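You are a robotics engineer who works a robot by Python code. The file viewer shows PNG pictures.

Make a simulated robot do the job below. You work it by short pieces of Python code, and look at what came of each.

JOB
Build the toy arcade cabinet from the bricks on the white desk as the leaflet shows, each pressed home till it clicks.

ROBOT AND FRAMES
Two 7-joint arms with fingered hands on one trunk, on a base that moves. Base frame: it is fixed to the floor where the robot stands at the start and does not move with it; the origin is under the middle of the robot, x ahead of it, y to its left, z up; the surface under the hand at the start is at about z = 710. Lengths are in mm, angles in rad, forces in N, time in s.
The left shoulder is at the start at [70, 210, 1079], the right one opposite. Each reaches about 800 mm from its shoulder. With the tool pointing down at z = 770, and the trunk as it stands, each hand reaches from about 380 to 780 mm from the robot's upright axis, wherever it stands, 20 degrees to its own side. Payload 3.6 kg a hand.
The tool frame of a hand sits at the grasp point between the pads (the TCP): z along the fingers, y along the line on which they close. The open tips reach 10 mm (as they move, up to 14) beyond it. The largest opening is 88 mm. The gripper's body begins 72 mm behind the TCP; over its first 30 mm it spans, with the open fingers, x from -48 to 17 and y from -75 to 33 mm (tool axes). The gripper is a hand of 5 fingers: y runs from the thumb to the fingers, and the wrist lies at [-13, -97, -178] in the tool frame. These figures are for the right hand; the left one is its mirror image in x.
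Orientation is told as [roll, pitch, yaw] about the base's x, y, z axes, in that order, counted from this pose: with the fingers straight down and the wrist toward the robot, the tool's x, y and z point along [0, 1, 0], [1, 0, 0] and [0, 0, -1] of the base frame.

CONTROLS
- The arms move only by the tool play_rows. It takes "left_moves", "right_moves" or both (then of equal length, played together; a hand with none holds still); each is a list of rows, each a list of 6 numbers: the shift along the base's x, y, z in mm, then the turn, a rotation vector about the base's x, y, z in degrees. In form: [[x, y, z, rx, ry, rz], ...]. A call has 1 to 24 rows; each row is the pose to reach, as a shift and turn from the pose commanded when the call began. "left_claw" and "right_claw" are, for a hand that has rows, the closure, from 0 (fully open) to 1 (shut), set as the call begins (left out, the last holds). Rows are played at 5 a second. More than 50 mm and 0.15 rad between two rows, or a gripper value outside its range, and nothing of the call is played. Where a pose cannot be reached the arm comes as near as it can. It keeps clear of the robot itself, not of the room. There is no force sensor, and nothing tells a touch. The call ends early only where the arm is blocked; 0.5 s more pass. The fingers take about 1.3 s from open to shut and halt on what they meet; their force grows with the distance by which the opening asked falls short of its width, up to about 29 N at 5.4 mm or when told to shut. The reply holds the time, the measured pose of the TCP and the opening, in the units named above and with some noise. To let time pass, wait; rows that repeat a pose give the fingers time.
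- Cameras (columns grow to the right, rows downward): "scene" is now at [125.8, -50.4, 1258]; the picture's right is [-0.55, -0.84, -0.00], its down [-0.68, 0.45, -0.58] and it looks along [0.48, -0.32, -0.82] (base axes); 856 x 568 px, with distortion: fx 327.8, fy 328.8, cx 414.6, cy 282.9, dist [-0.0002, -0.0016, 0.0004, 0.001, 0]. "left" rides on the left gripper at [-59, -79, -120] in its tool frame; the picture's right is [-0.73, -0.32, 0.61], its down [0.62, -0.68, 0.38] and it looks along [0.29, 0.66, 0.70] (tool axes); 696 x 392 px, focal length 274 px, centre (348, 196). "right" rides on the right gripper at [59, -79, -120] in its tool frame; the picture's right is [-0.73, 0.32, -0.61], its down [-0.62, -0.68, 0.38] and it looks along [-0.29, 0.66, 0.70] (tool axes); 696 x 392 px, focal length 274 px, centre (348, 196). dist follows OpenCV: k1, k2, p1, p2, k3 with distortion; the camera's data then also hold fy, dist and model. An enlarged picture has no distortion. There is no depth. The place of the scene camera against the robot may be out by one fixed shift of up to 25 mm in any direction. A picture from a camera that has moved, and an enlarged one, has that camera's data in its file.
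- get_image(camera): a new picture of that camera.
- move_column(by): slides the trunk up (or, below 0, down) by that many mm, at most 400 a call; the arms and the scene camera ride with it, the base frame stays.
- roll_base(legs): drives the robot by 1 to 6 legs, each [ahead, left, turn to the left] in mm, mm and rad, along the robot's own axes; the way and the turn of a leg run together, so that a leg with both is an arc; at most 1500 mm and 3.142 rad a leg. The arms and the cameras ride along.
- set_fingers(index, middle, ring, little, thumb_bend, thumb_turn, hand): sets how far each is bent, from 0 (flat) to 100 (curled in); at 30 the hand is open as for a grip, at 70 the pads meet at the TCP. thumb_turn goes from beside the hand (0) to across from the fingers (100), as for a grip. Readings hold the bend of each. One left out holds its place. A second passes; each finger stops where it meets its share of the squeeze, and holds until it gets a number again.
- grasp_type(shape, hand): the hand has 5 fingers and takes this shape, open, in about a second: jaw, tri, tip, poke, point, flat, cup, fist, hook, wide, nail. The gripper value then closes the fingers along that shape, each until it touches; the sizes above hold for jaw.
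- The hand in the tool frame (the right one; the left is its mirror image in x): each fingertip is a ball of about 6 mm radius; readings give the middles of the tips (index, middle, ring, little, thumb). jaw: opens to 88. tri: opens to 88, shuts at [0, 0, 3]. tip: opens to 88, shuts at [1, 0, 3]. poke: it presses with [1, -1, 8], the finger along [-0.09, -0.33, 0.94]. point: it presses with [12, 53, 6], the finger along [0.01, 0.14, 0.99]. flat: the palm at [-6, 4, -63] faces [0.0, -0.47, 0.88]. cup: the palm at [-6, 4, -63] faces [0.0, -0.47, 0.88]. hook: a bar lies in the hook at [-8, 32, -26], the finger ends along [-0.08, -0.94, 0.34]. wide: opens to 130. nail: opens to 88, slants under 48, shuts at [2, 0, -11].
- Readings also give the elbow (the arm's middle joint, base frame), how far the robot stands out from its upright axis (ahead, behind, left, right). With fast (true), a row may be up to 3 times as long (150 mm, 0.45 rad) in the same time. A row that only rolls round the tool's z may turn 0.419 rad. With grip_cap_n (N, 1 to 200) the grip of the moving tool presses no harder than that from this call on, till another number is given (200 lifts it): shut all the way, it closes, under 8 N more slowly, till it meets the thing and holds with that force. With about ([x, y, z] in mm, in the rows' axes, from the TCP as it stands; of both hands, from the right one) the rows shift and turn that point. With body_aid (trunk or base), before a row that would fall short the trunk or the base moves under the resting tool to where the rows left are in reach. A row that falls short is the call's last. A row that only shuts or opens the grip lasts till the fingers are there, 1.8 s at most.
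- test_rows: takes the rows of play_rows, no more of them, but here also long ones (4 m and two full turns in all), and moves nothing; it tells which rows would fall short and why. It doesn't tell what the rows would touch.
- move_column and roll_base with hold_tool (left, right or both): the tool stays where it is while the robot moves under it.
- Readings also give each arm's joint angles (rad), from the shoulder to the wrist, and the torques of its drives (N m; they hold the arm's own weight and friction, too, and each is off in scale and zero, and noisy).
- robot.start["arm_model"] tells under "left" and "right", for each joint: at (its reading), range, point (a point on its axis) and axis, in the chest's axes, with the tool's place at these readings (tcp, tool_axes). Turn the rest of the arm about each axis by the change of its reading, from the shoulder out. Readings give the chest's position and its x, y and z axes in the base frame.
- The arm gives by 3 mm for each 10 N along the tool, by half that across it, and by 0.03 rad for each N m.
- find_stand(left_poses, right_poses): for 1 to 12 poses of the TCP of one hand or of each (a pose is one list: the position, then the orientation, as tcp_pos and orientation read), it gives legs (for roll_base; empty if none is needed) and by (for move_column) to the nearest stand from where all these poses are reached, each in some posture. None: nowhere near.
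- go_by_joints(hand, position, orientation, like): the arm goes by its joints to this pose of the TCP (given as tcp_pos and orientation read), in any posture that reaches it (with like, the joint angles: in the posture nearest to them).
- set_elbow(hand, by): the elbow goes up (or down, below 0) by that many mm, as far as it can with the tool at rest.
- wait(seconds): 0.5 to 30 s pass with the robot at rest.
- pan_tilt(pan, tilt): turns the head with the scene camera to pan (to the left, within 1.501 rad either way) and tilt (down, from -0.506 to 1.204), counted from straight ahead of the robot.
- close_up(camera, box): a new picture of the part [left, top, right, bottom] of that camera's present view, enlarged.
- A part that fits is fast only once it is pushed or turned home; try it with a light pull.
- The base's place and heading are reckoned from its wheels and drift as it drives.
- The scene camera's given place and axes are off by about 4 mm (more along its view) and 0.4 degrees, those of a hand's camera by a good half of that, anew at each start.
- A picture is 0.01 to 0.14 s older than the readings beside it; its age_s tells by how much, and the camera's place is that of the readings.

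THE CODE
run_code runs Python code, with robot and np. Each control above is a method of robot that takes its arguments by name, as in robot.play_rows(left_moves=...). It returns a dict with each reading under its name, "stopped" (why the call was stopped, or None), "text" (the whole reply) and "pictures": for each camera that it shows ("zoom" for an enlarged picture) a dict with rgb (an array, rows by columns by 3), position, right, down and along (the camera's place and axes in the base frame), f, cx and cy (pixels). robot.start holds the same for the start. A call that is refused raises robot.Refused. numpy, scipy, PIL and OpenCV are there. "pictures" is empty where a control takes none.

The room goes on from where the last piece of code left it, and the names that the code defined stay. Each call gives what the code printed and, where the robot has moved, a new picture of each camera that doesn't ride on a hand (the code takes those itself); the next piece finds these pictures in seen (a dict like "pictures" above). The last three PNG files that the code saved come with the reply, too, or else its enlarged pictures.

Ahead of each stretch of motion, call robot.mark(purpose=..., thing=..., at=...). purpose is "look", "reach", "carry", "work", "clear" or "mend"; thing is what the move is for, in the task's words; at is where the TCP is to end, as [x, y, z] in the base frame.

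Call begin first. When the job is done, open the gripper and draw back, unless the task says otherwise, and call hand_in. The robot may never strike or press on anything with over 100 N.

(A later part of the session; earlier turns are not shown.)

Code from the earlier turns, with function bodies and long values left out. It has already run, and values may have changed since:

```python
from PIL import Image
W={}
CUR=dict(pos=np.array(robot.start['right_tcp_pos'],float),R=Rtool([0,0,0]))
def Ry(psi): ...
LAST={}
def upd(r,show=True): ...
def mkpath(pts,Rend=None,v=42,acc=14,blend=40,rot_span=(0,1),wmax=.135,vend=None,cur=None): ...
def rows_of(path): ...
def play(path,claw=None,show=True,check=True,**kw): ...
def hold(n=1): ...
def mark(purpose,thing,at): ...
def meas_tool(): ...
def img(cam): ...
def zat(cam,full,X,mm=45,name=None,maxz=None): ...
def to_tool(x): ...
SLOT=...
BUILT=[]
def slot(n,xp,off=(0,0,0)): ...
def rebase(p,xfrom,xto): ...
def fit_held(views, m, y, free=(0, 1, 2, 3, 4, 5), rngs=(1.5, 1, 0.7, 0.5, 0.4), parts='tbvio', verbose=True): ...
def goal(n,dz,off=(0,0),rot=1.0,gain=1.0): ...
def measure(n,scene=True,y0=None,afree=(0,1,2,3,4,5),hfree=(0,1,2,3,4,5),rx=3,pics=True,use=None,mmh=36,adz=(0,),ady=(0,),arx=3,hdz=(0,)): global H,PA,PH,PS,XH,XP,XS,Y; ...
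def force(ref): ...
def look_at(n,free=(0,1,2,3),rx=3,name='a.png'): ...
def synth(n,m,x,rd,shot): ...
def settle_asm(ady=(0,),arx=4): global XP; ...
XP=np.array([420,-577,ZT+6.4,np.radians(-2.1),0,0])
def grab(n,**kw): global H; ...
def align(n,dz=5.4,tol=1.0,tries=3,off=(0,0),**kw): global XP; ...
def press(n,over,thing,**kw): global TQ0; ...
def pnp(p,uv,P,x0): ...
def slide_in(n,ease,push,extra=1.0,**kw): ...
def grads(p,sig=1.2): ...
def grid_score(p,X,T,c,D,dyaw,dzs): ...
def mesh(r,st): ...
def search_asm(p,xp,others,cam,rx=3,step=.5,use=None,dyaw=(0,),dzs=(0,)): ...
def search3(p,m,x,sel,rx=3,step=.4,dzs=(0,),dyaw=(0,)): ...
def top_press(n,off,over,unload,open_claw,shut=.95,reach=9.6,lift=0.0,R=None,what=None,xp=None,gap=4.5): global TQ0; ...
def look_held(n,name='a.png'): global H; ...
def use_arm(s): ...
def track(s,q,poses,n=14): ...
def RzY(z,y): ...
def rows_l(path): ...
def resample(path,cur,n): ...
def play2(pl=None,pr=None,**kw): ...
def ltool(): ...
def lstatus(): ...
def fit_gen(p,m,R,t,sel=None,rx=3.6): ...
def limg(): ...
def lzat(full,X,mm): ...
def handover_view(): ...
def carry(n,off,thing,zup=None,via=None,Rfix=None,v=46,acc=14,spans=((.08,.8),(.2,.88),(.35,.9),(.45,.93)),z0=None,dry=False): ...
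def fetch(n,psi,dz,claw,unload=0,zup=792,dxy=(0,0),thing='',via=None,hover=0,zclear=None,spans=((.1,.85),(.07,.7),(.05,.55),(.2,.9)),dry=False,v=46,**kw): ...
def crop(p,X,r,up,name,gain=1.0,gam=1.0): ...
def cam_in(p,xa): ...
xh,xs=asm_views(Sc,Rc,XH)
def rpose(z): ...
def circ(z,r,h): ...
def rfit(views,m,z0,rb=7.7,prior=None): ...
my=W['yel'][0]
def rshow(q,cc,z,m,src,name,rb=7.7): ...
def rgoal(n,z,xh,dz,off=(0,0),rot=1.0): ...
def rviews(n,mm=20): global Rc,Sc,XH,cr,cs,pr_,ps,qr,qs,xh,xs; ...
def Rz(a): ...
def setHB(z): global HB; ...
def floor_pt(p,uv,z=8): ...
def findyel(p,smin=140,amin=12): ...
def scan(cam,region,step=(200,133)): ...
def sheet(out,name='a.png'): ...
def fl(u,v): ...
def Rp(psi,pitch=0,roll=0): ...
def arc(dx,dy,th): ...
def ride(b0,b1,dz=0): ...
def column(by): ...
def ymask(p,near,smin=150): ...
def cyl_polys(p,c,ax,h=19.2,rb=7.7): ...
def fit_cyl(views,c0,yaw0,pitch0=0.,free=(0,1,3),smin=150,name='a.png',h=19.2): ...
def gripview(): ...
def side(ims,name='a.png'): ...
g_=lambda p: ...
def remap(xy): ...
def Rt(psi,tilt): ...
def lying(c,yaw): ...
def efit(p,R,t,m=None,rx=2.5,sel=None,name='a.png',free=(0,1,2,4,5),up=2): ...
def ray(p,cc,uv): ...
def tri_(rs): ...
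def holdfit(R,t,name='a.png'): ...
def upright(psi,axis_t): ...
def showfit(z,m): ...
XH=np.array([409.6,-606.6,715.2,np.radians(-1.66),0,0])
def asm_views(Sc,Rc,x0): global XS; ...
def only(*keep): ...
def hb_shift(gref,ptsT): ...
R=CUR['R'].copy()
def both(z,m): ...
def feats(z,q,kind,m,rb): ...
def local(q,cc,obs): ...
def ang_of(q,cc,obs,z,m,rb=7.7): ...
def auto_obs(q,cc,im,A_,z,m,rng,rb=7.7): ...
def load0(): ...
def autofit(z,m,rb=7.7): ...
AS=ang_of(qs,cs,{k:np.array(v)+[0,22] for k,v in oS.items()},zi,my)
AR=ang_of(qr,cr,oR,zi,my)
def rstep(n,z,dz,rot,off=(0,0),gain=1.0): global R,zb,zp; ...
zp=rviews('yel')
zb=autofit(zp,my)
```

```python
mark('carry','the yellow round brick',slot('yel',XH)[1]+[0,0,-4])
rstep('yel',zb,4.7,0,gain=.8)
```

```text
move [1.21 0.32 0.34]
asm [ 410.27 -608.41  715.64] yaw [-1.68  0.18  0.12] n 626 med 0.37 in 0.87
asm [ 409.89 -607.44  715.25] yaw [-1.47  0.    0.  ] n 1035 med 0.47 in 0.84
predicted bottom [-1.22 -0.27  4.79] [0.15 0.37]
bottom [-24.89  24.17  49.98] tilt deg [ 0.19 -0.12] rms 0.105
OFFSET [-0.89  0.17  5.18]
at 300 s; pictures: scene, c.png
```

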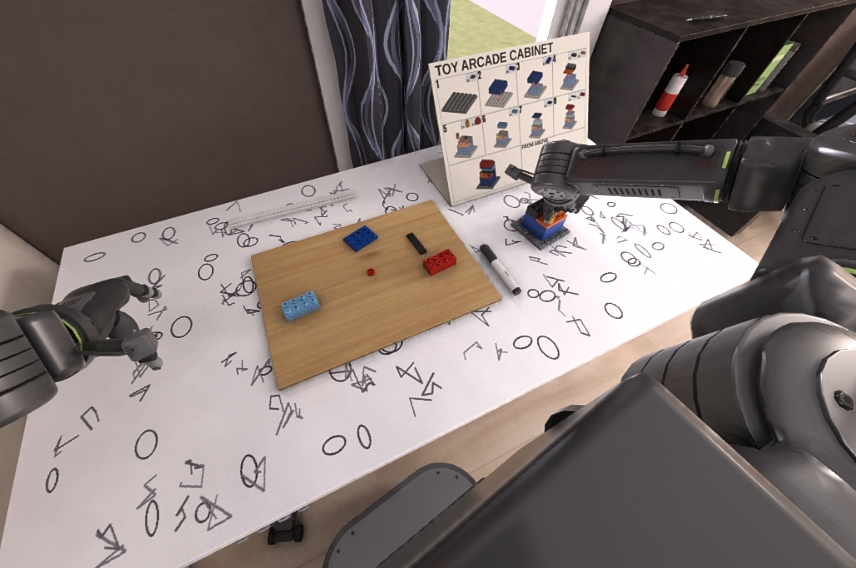

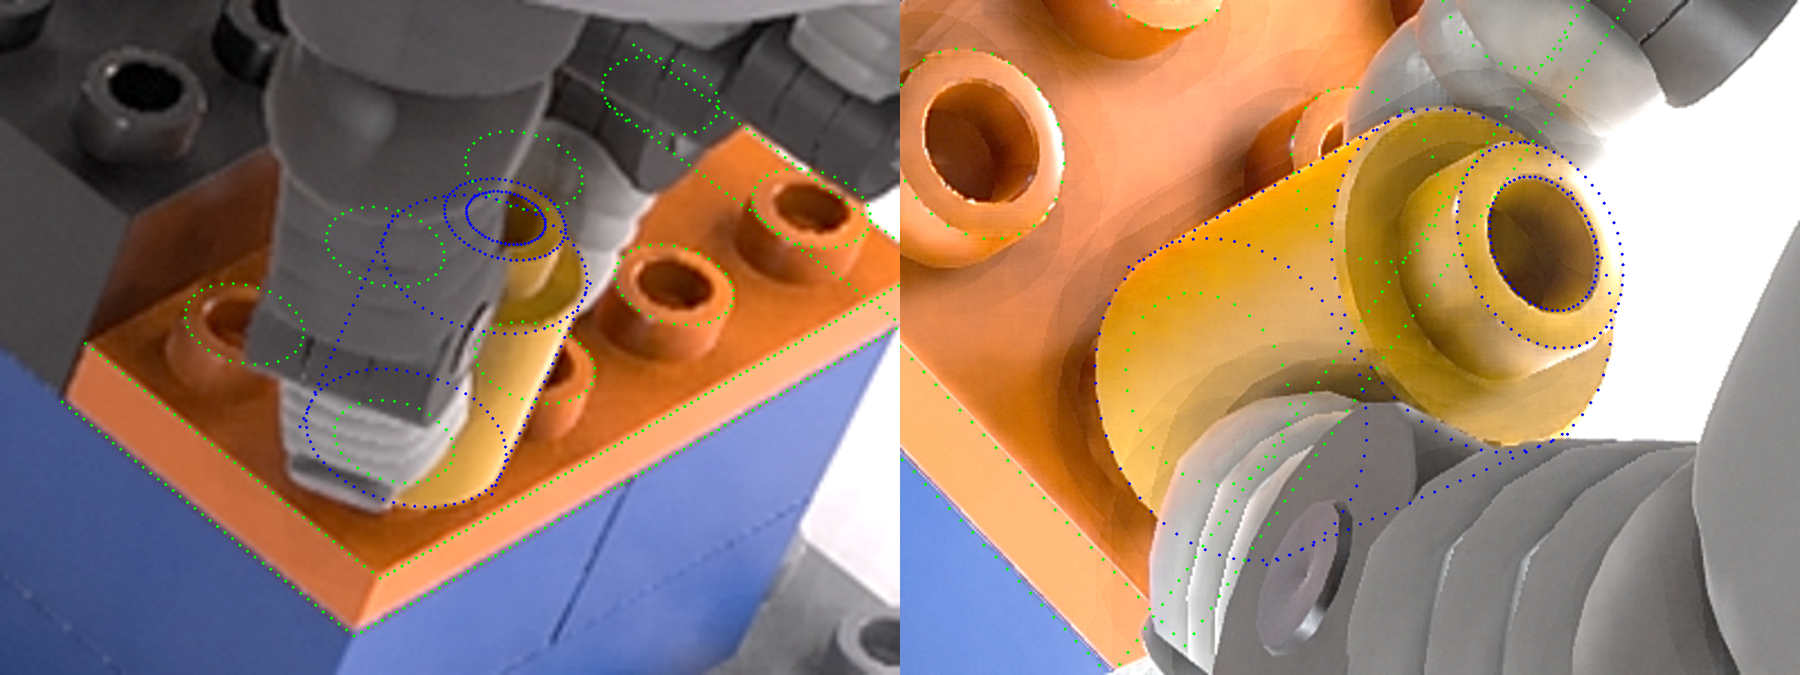

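```python
rstep('yel',zb,4.7,0,gain=.9)
```

```text
move [ 0.79 -0.18 -0.48]
asm [ 410.66 -607.47  715.78] yaw [-1.68  0.2   0.02] n 634 med 0.38 in 0.88
asm [ 410.35 -608.19  714.7 ] yaw [-1.51  0.    0.  ] n 1040 med 0.46 in 0.83
predicted bottom [ 0.75 -0.1   4.48] [ 0.19 -0.13]
bottom [-22.99  23.69  48.89] tilt deg [-0.31 -0.23] rms 0.115
OFFSET [ 1.01 -0.31  4.09]
at 301 s; pictures: scene, c.png
```

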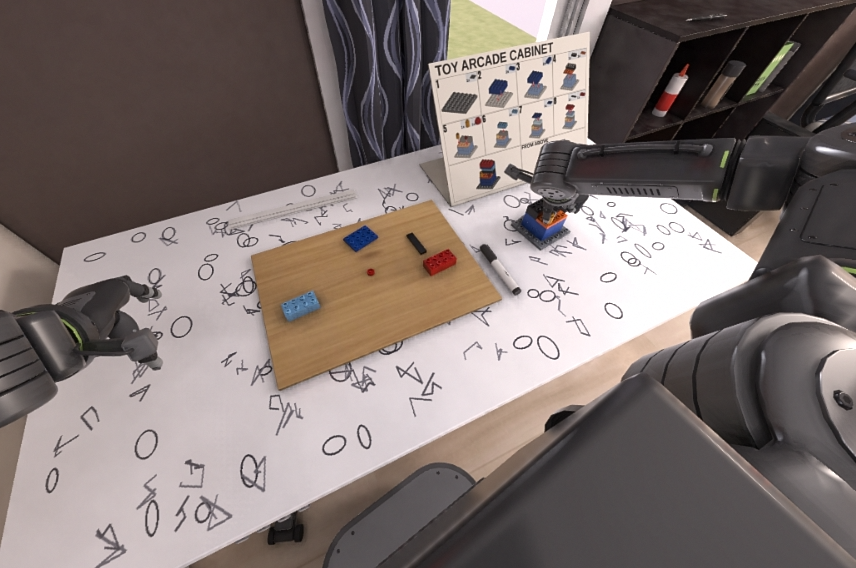

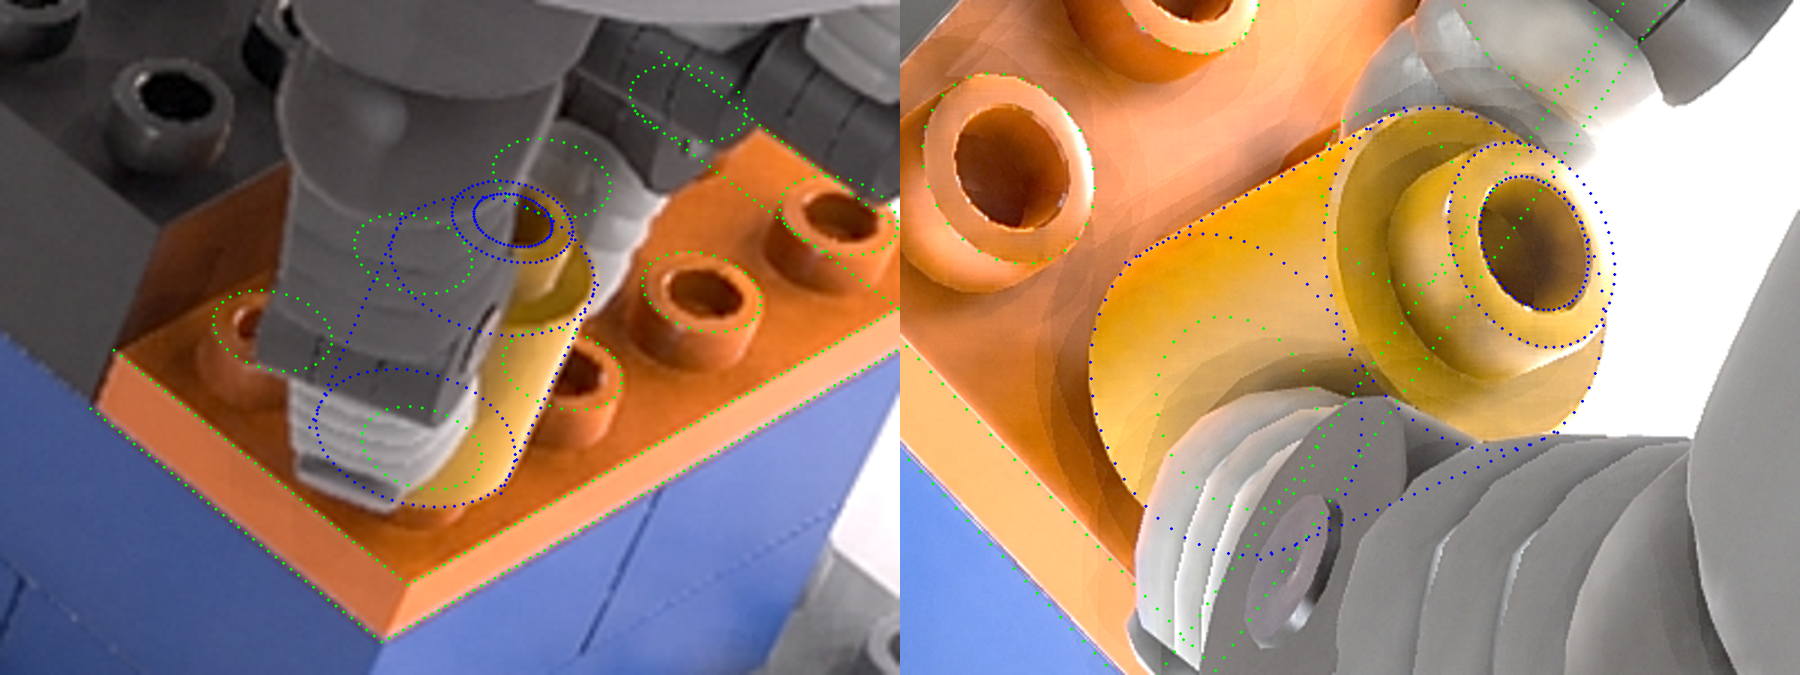

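```python
rstep('yel',zb,3.9,0,gain=.8)
```

```text
move [-0.8   0.27 -0.19]
asm [ 410.87 -607.01  715.73] yaw [-1.56  0.08  0.02] n 633 med 0.39 in 0.88
asm [ 410.05 -607.62  715.19] yaw [-1.49  0.    0.  ] n 1033 med 0.48 in 0.83
predicted bottom [0.73 0.35 3.69] [-0.31 -0.25]
bottom [-23.47  24.19  48.71] tilt deg [-1.15  1.05] rms 0.112
OFFSET [0.53 0.19 3.91]
at 301 s; pictures: scene, c.png
```

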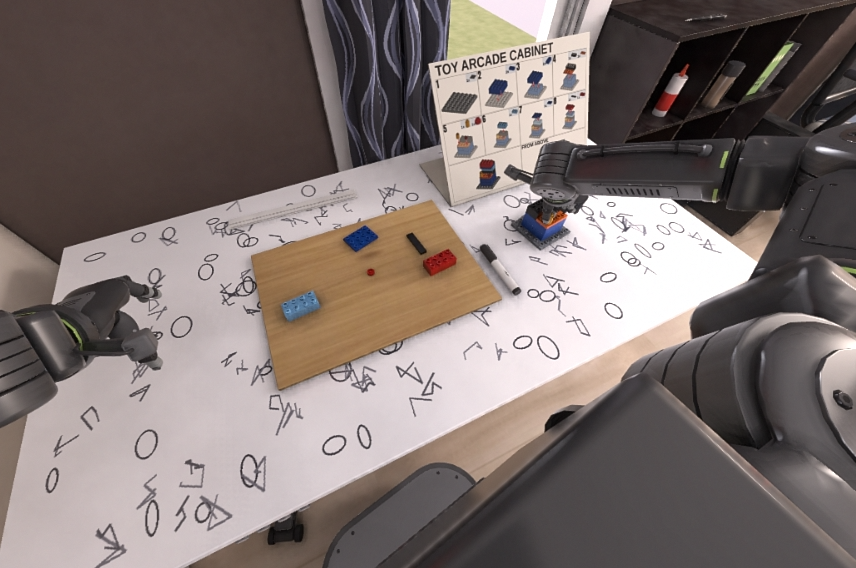

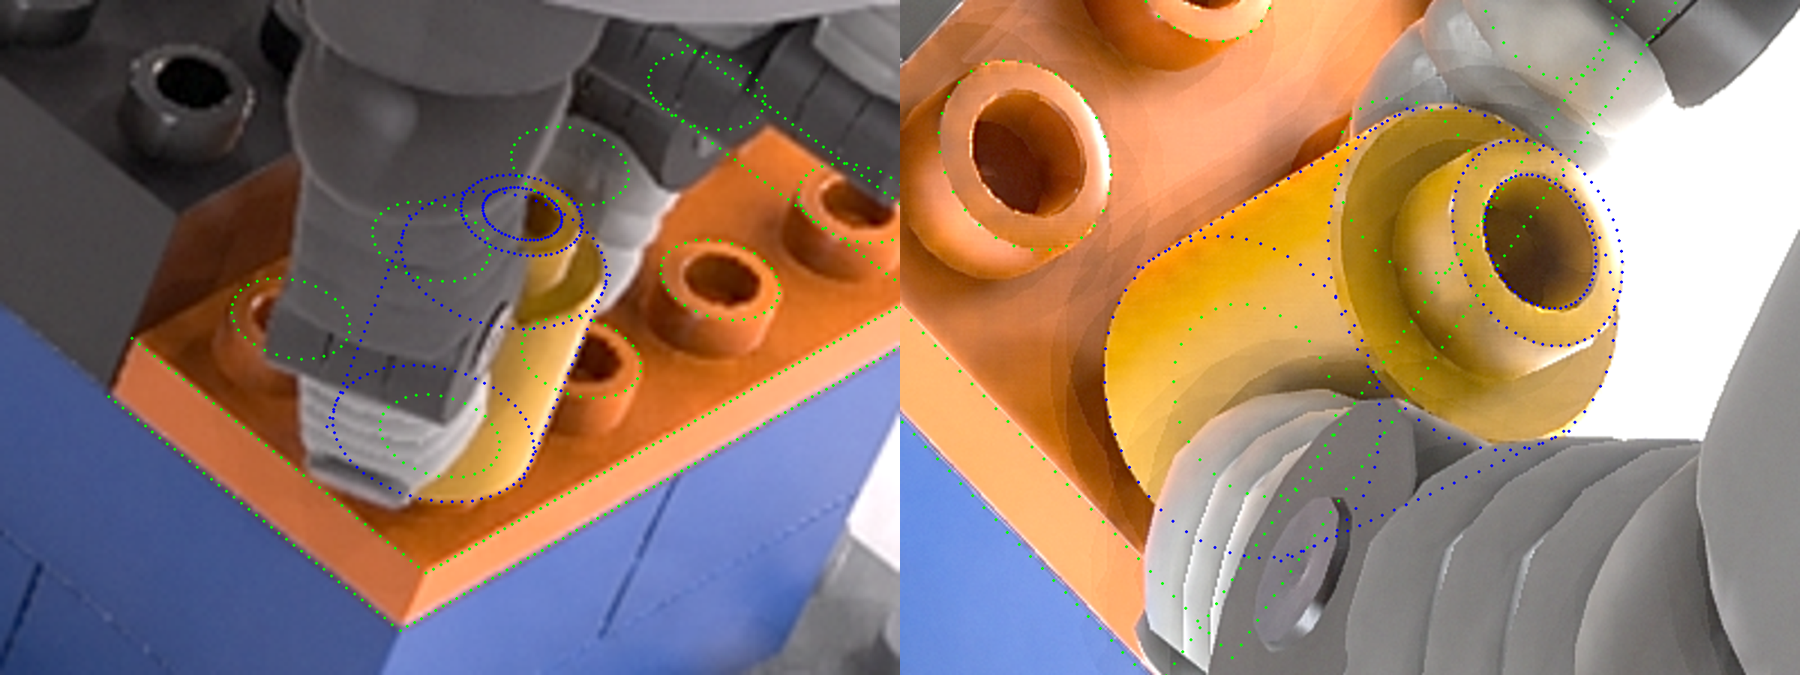

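```python
mark('work','press the yellow round brick home',slot('yel',XH)[1]+[0,0,-4])
TQ0=LAST['right_joint torques']
rstep('yel',zb,2.3,0,gain=.8); print(force(TQ0))
```

```text
move [-0.43 -0.14 -1.61]
asm [ 410.89 -607.08  715.64] yaw [-1.56  0.1  -0.  ] n 637 med 0.37 in 0.88
asm [ 409.99 -607.43  715.2 ] yaw [-1.44  0.    0.  ] n 1029 med 0.48 in 0.83
predicted bottom [0.53 0.47 3.5 ] [-1.17  1.07]
bottom [-23.56  24.53  48.96] tilt deg [-2.5   1.88] rms 0.115
OFFSET [0.44 0.53 4.16]
[ 0.85 -1.16 -2.87]
at 301 s; pictures: scene, c.png
```

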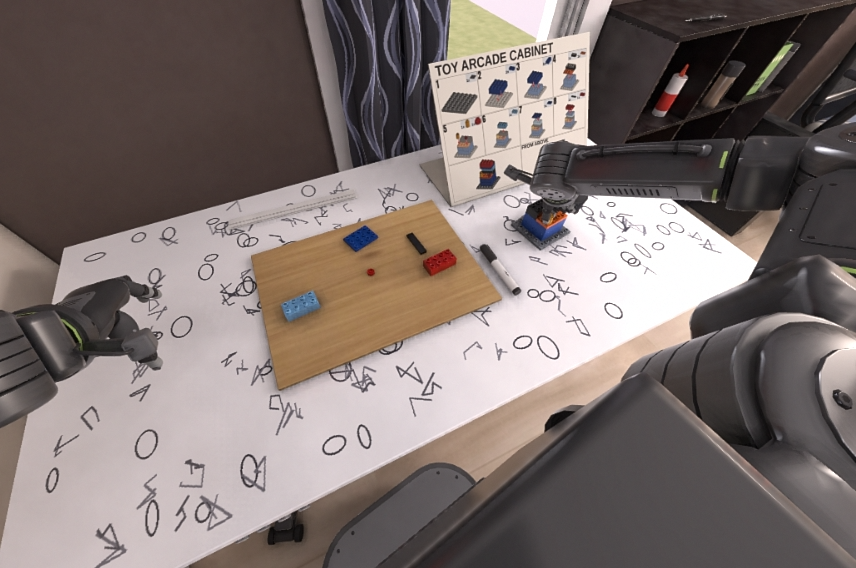

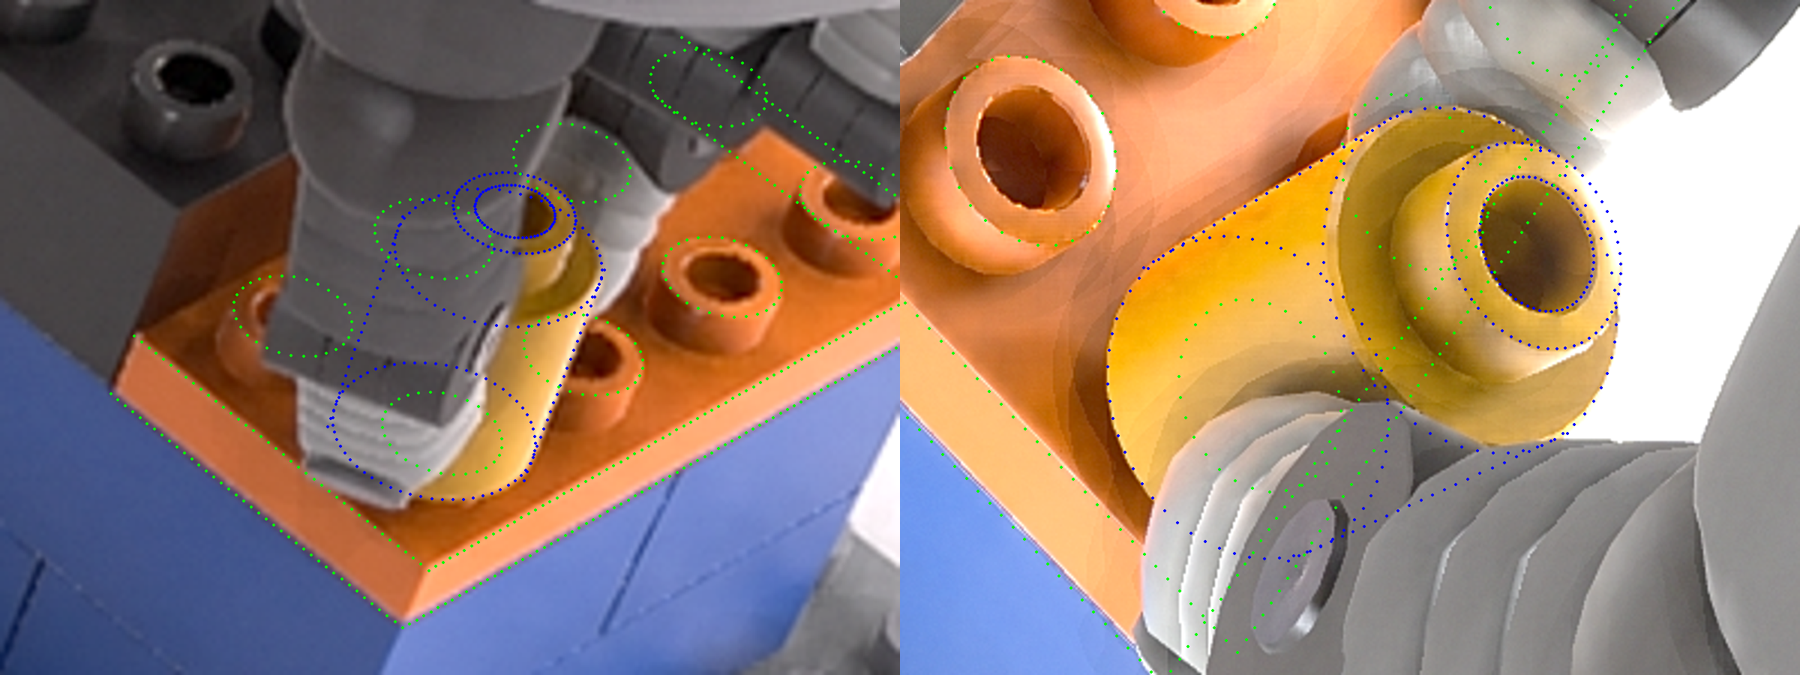

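```python
def rmove(n,d,rows=1):
    global zp,zb
    setHB(zb); p0=CUR['pos'].copy(); R=CUR['R'].copy()
    play([(p0+np.array(d,float)*(i+1)/rows,R) for i in range(rows)],show=False)
    zp=rviews(n); zb=autofit(zp,W[n][0]); both(zb,W[n][0]); s=SLOT[n]; print('OFFSET',zb[:3]-[s[0],s[1],s[2]-W[n][0]['h']],'F',force(TQ0),'cmd-meas',CUR['pos']-meas_tool()[0])
rmove('yel',(-.8,-1.0,.5))
```

```text
asm [ 408.5  -607.75  715.13] yaw [-1.77  0.25 -0.05] n 634 med 0.38 in 0.9
asm [ 409.94 -607.74  714.81] yaw [-1.57  0.    0.  ] n 1029 med 0.46 in 0.85
predicted bottom [-0.97 -0.65  3.63] [-2.47  1.9 ]
bottom [-24.53  24.05  48.18] tilt deg [-0.1  -0.52] rms 0.118
OFFSET [-0.53  0.05  3.38] F [-1.39 -1.35  2.15] cmd-meas [1.66 3.77 0.09]
at 302 s; pictures: scene, c.png
```

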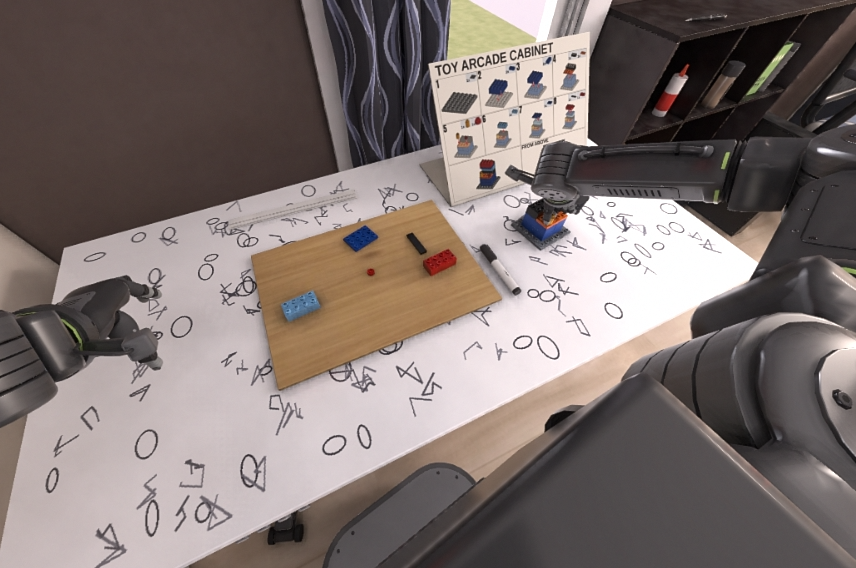

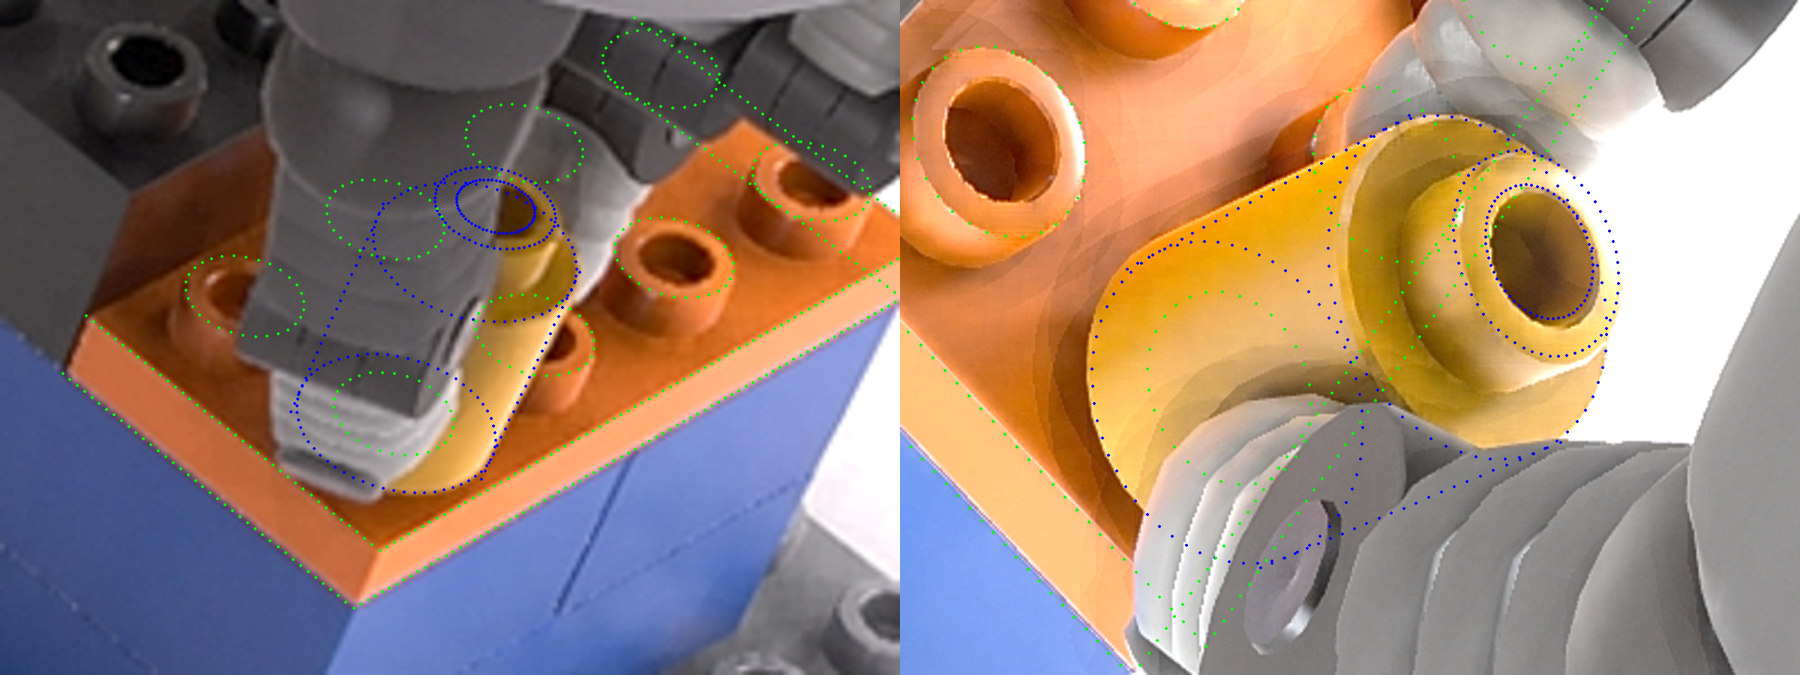

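```python
rmove('yel',(.2,0,-3.2),rows=2)
```

```text
asm [ 408.11 -606.16  715.23] yaw [-1.71  0.11  0.06] n 627 med 0.38 in 0.88
asm [ 409.7  -607.6   715.04] yaw [-1.51  0.    0.  ] n 1023 med 0.49 in 0.81
predicted bottom [-0.43  0.12  1.29] [-0.15 -0.54]
bottom [-24.05  23.83  46.3 ] tilt deg [-0.48 -2.71] rms 0.101
OFFSET [-0.05 -0.17  1.5 ] F [ 0.43 -1.53 -1.94] cmd-meas [ 2.06  1.97 -1.11]
at 303 s; pictures: scene, c.png
```

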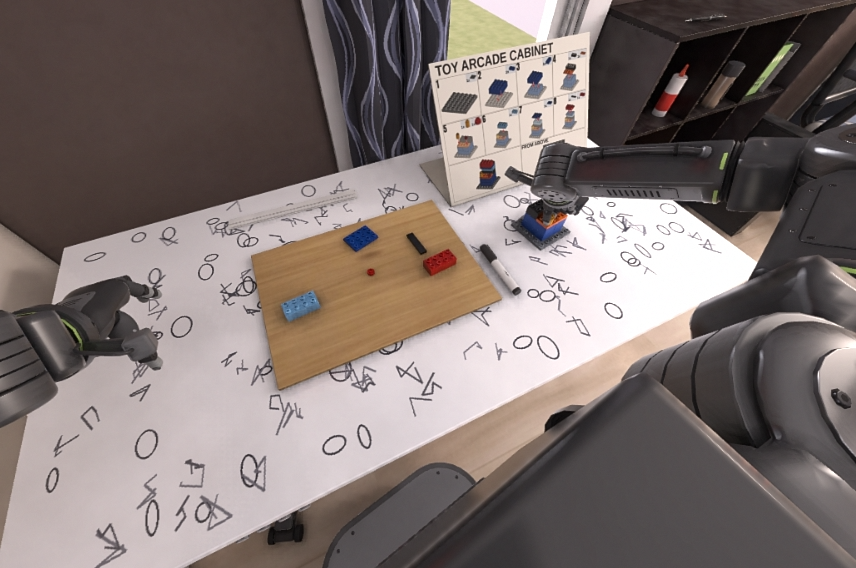

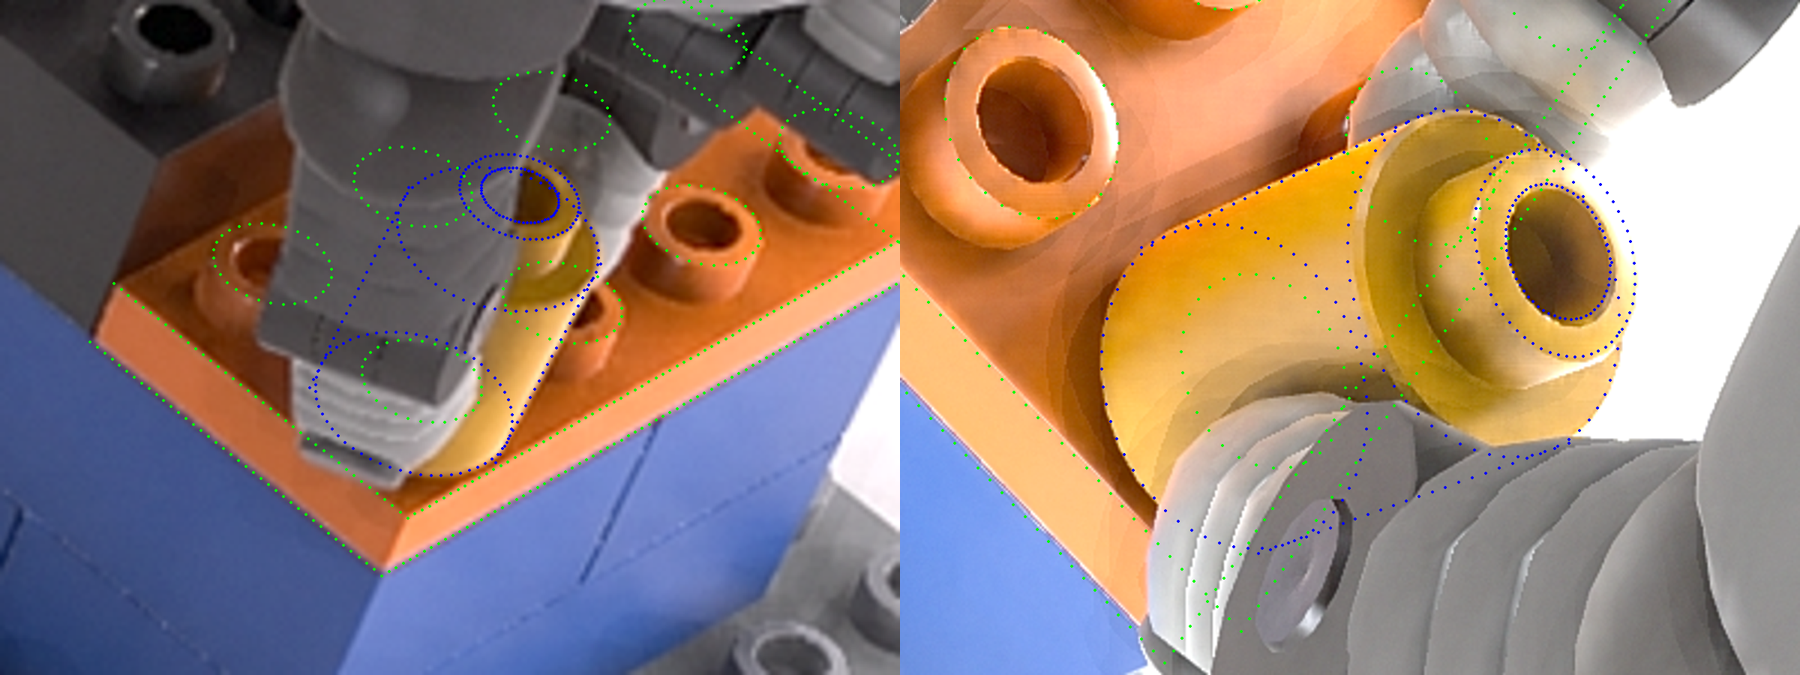

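```python
rmove('yel',(.7,0,-4.0),rows=2)
```

```text
asm [ 410.01 -607.27  715.11] yaw [-1.71  0.26  0.02] n 633 med 0.4 in 0.89
asm [ 409.76 -607.79  714.89] yaw [-1.54  0.    0.  ] n 1017 med 0.48 in 0.81
predicted bottom [ 0.89 -0.09 -0.72] [-0.51 -2.71]
bottom [-23.69  23.7   43.92] tilt deg [ 1.02 -1.5 ] rms 0.142
OFFSET [ 0.31 -0.3  -0.88] F [-1.11 -0.35 -3.09] cmd-meas [-0.04  3.17 -2.81]
at 304 s; pictures: scene, c.png
```

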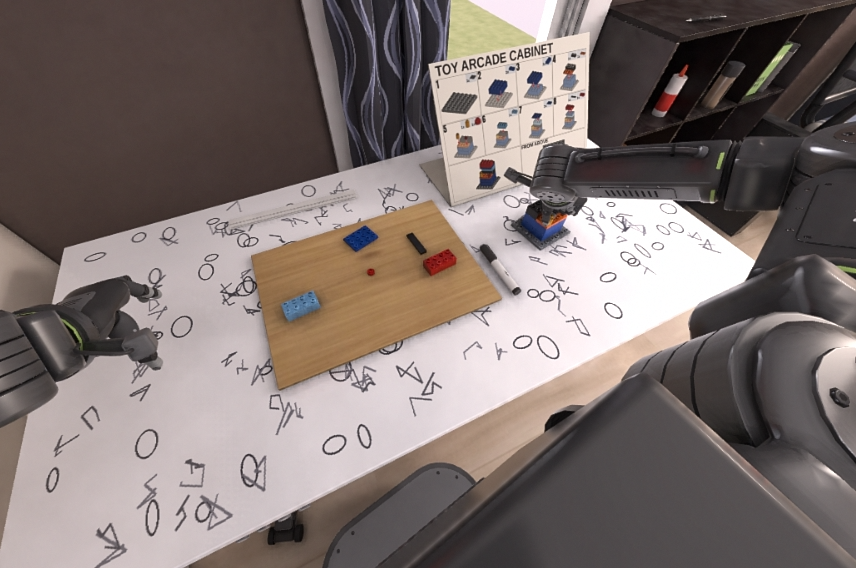

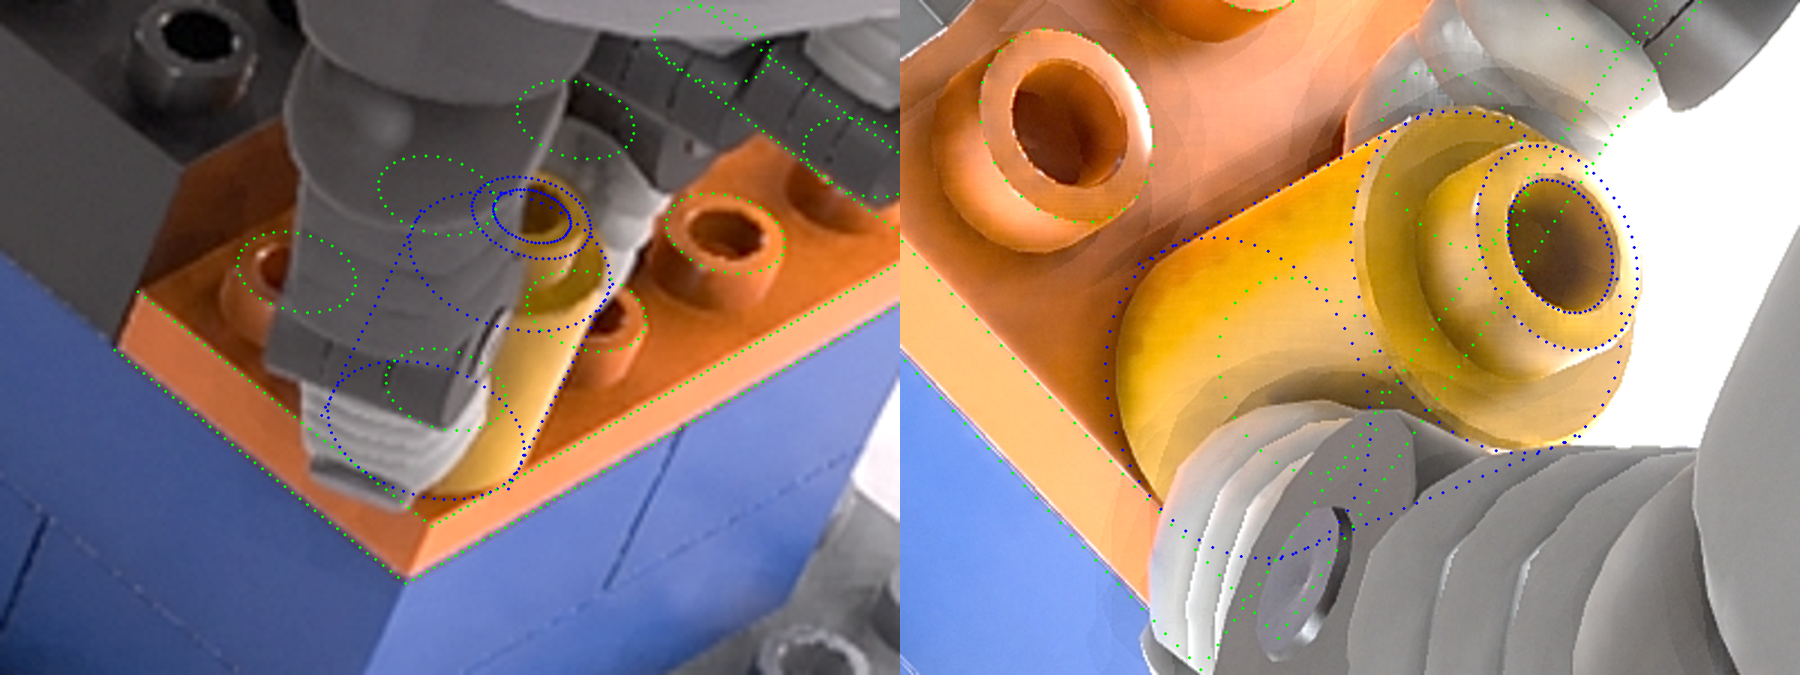

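```python
zp=rviews('yel'); zb=autofit(np.array([-24,24,44.8,0,0.]),my); both(zb,my); print(zb[:3]-[-24,24,44.8],force(TQ0),LAST['right_opening'] if 'right_opening' in LAST else LAST.keys())
```

```text
asm [ 410.03 -607.26  715.14] yaw [-1.73  0.26  0.02] n 635 med 0.37 in 0.88
asm [ 409.53 -607.27  715.35] yaw [-1.47  0.    0.  ] n 1023 med 0.49 in 0.82
predicted bottom [ 0.86 -0.11 -0.74] [-0.5  -2.71]
bottom [-23.96  23.9   45.06] tilt deg [-0.45  0.18] rms 0.108
[ 0.04 -0.1   0.26] [-1.11 -0.35 -3.09] dict_keys(['stopped', 'text', 't', 'left_tcp_pos', 'left_orientation', 'left_width', 'left_shape', 'left_bend', 'left_fingertips', 'left_joint angles', 'left_joint torques', 'left_elbow', 'right_tcp_pos', 'right_orientation', 'right_width', 'right_shape', 'right_bend', 'right_fingertips', 'right_joint angles', 'right_joint torques', 'right_elbow', "right joints allow a turn about the tool's z of", 'trunk travel left (down, up)', 'robot x, y, heading', 'stands out', 'chest position', 'chest axes', 'head pan, tilt'])
at 304 s; pictures: c.png
```

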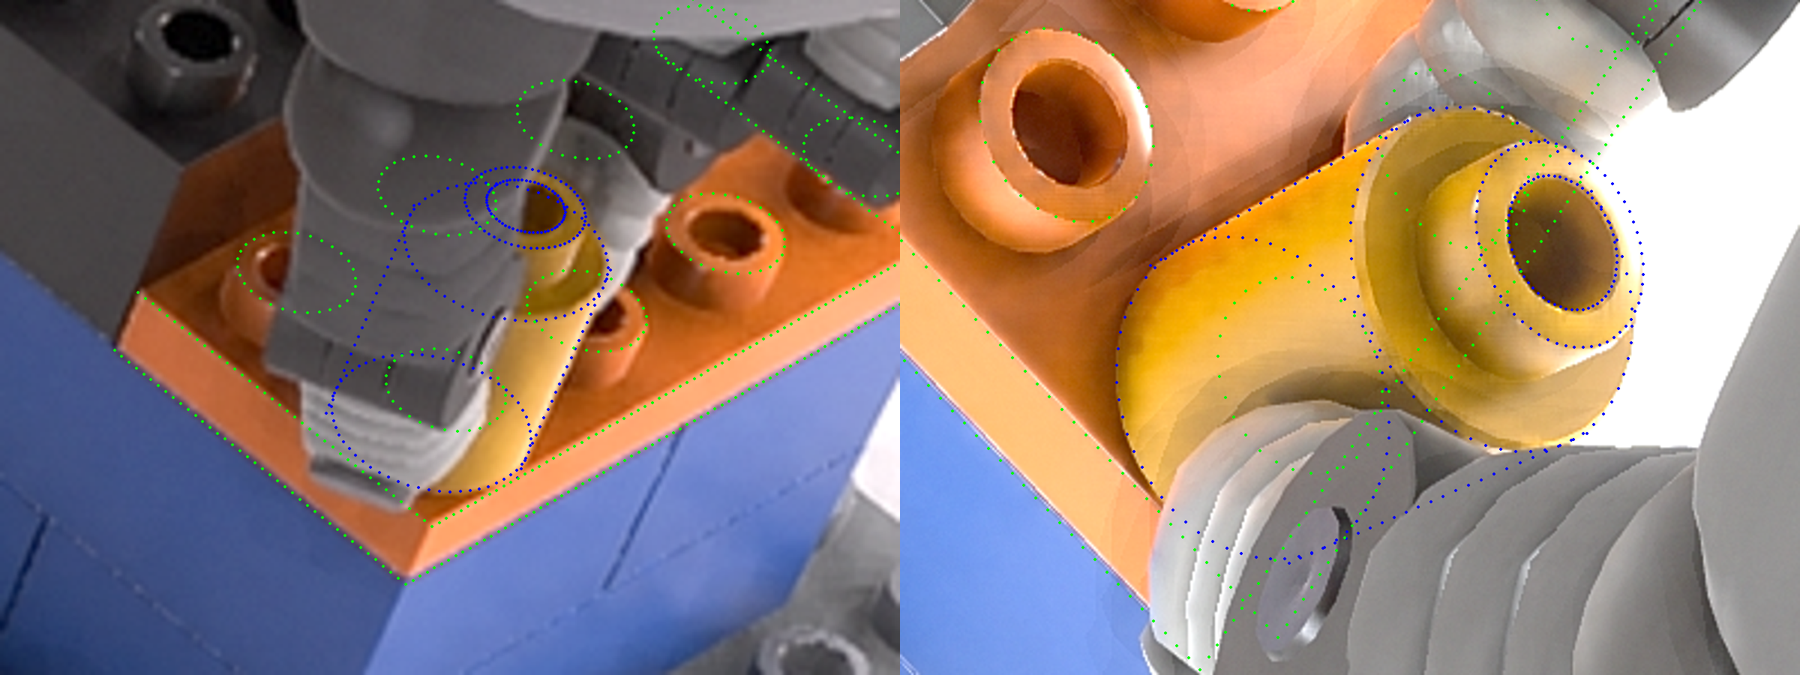

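```python
rmove('yel',(0,0,-3.5),rows=2)
zb=autofit(np.array([-24,24,44.8,0,0.]),my); both(zb,my); print(zb[:3]-[-24,24,44.8],LAST['right_width'],LAST['right_fingertips'])
```

```text
asm [ 410.11 -607.39  715.24] yaw [-1.83  0.13 -0.09] n 624 med 0.37 in 0.88
asm [ 409.78 -607.62  715.02] yaw [-1.47  0.    0.  ] n 1009 med 0.47 in 0.82
predicted bottom [-0.03 -0.16 -0.23] [-0.52  0.08]
bottom [-24.08  23.73  44.77] tilt deg [-0.24  0.31] rms 0.117
OFFSET [-0.08 -0.27 -0.03] F [ 1.19 -1.23 -9.56] cmd-meas [ 0.06  3.17 -5.81]
bottom [-24.06  23.69  44.79] tilt deg [-0.37  0.26] rms 0.118
[-0.06 -0.31 -0.01] 14.8 [[1.4, 11.7, 2.3], [-6.6, -2.3, -49.2], [-21.2, -3.9, -55.4], [-31.3, -4.6, -59.1], [-0.2, -12.1, 2.1]]
at 305 s; pictures: scene, c.png
```

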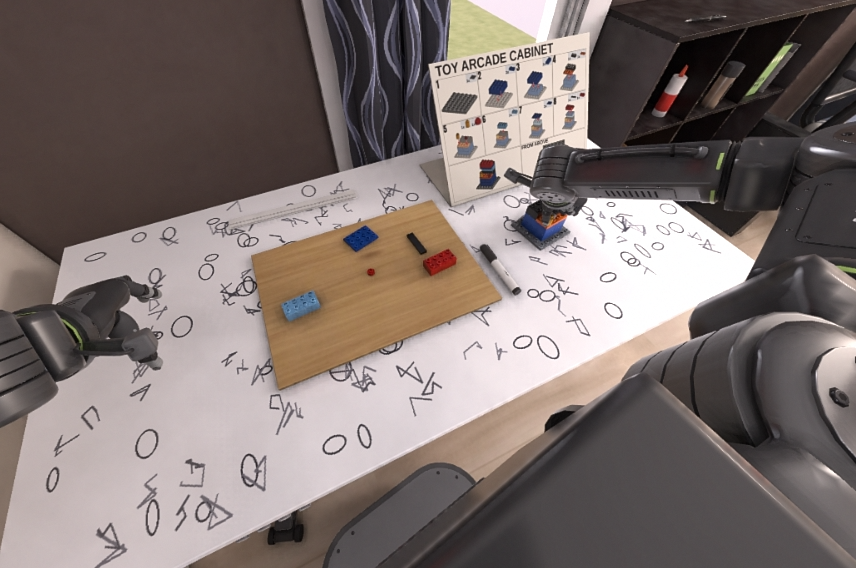

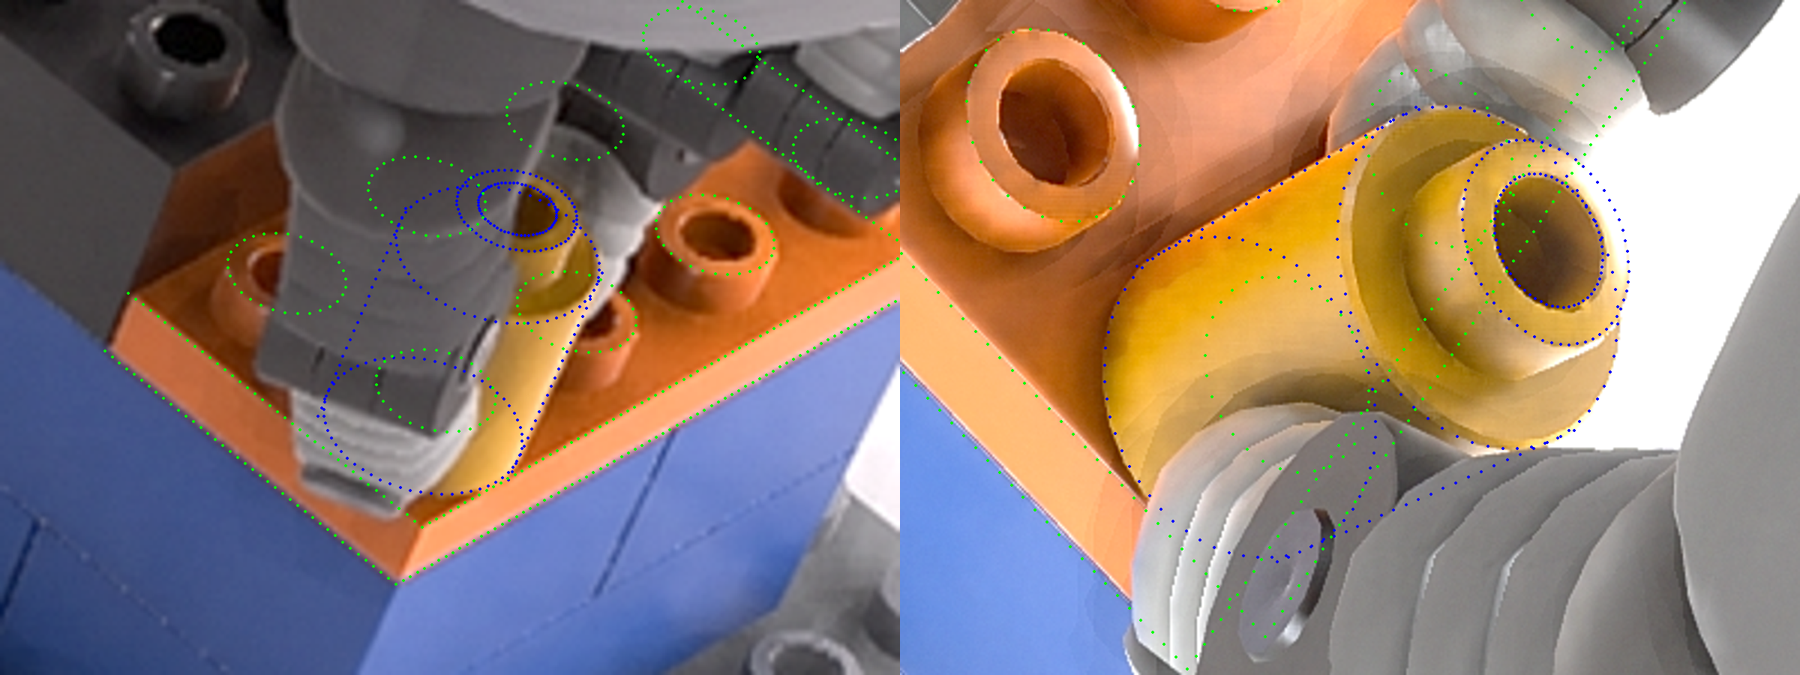

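```python
XP[:2]=(XH[:2]+xs[:2])/2; XP[3]=XH[3]; BUILT.append('yel'); print(XP,W['rr'])
p0=CUR['pos'].copy(); R0_=CUR['R'].copy()
c={'pos':p0+[0,0,5.5],'R':R0_}
g=np.array([521.1,-216.1,717.2+38])
for sp in ((.12,.7),(.08,.6),(.05,.5)):
    path=mkpath([[p0[0],p0[1],826],[g[0],g[1],800],g],Ry(-30),rot_span=sp,vend=7,v=46,blend=30,cur=c)
    t=robot.test_rows(right_moves=rows_of(([(c['pos'],R0_)]*2+path)[:24]))['text']; print(sp,len(path),t[:200])
    if 'every row' in t: break
print([np.round(p,0) for p,_ in path[:6]])
```

```text
[ 409.94 -607.5   715.43   -0.03    0.      0.  ] [{'nx': 1, 'ny': 1, 'h': 6.4, 'studs': True, 'rnd': True}, array([ 521.11, -216.14,  722.89,    0.  ,    0.  ,    0.  ])]
(0.12, 0.7) 16 right hand would fall short: row 5 (row 5: joint 3, 6 at its end (1 is at the shoulder); short by 11.0 mm and 0.0 rad; another posture of the arm reaches the last pose; with body_aid the robot looks f
(0.08, 0.6) 16 every row is in reach
right fingertips at the last pose, as now bent (base frame): [[531.0, -224.0, 753.0], [516.0, -224.0, 805.0], [507.0, -236.0, 811.0], [501.0, -244.0, 815.0], [510.0, -213.0, 754.
[array([ 386., -580.,  783.]), array([ 386., -579.,  807.]), array([ 396., -551.,  824.]), array([ 409., -517.,  821.]), array([ 420., -487.,  819.]), array([ 431., -459.,  817.])]
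at 305 s; pictures: scene
```

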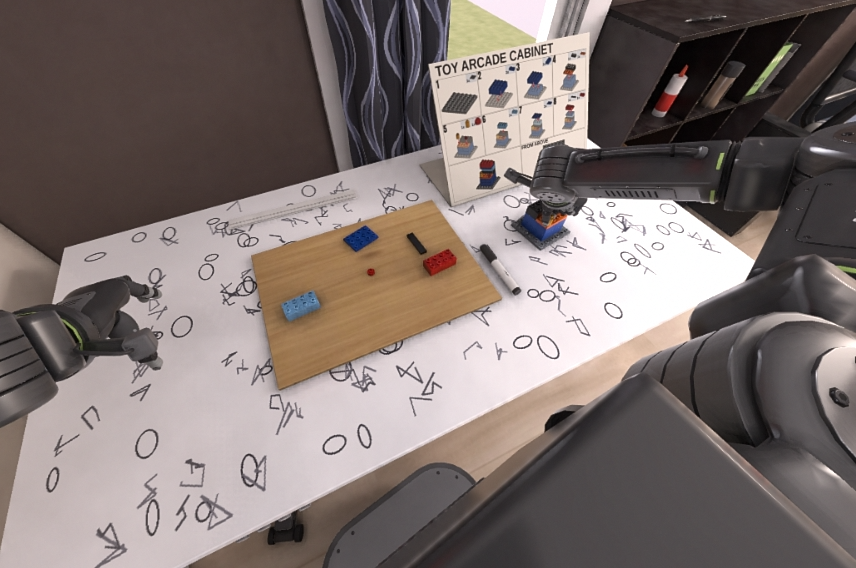

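```python
mark('clear','the yellow round brick',p0+[0,0,45])
play([(p0+[0,0,3],R0_),(c['pos'],R0_)],show=False)
play(hold(1),claw=.66,show=False)
mark('reach','the red round plate',[521.1,-216.1,712])
play(path)
r=robot.grasp_type(shape='nail',hand='right'); upd(r); print(r['right_fingertips'],r['right_width'],r['right_tcp_pos'],CUR['pos'])
ps=settle_asm()
Image.fromarray(ps['rgb']).save('a.png')
Rc=img('right'); p=zat('right',Rc,[521.1,-216.1,721],40); Image.fromarray(p['rgb']).save('b.png'); Image.fromarray(Rc['rgb']).save('c.png')
```

```text
t 311.8 stop None | tcp [ 520.9 -219.6  756.3] err [-0.2 -3.5  1.1] rot err deg [ 0.2   0.35 -0.08] | w 31.8 chest z 1082.6
   q [1.641, 0.691, -2.152, 1.871, 0.771, -1.225, 1.998] tq [12.32, 0.09, 4.91, 0.61, -0.4, -0.23, 0.06] 
   tips [[-0.1, 21.2, 2.5], [-8.0, -2.4, -39.8], [-21.4, -6.0, -45.7], [-30.1, -6.8, -52.2], [-0.4, -21.1, 1.4]] bend [55.0, 93.0, 95.0, 96.0, 55.0, 100.0]
t 312.7 stop None | tcp [ 520.8 -219.9  756.4] err [-0.3 -3.8  1.2] rot err deg [ 0.2   0.35 -0.08] | w 81.8 chest z 1082.6
   q [1.641, 0.691, -2.152, 1.873, 0.771, -1.225, 1.998] tq [11.87, -0.15, 4.91, 0.41, -0.38, -0.13, 0.04] 
   tips [[-0.1, 48.8, 1.8], [-8.0, -2.4, -39.8], [-21.4, -6.0, -45.7], [-30.1, -6.8, -52.2], [0.2, -49.8, 0.9]] bend [30.0, 93.0, 95.0, 96.0, 35.0, 98.0]
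[[-0.1, 48.8, 1.8], [-8.0, -2.4, -39.8], [-21.4, -6.0, -45.7], [-30.1, -6.8, -52.2], [0.2, -49.8, 0.9]] 81.8 [520.8, -219.9, 756.4] [ 521.1 -216.1  755.2]
asm [ 409.42 -607.21  715.43] yaw [-1.46  0.    0.  ] n 1208 med 0.41 in 0.88
asm shift [-0.52  0.3 ] 0.37
at 315 s; pictures: scene, a.png, b.png, c.png
```

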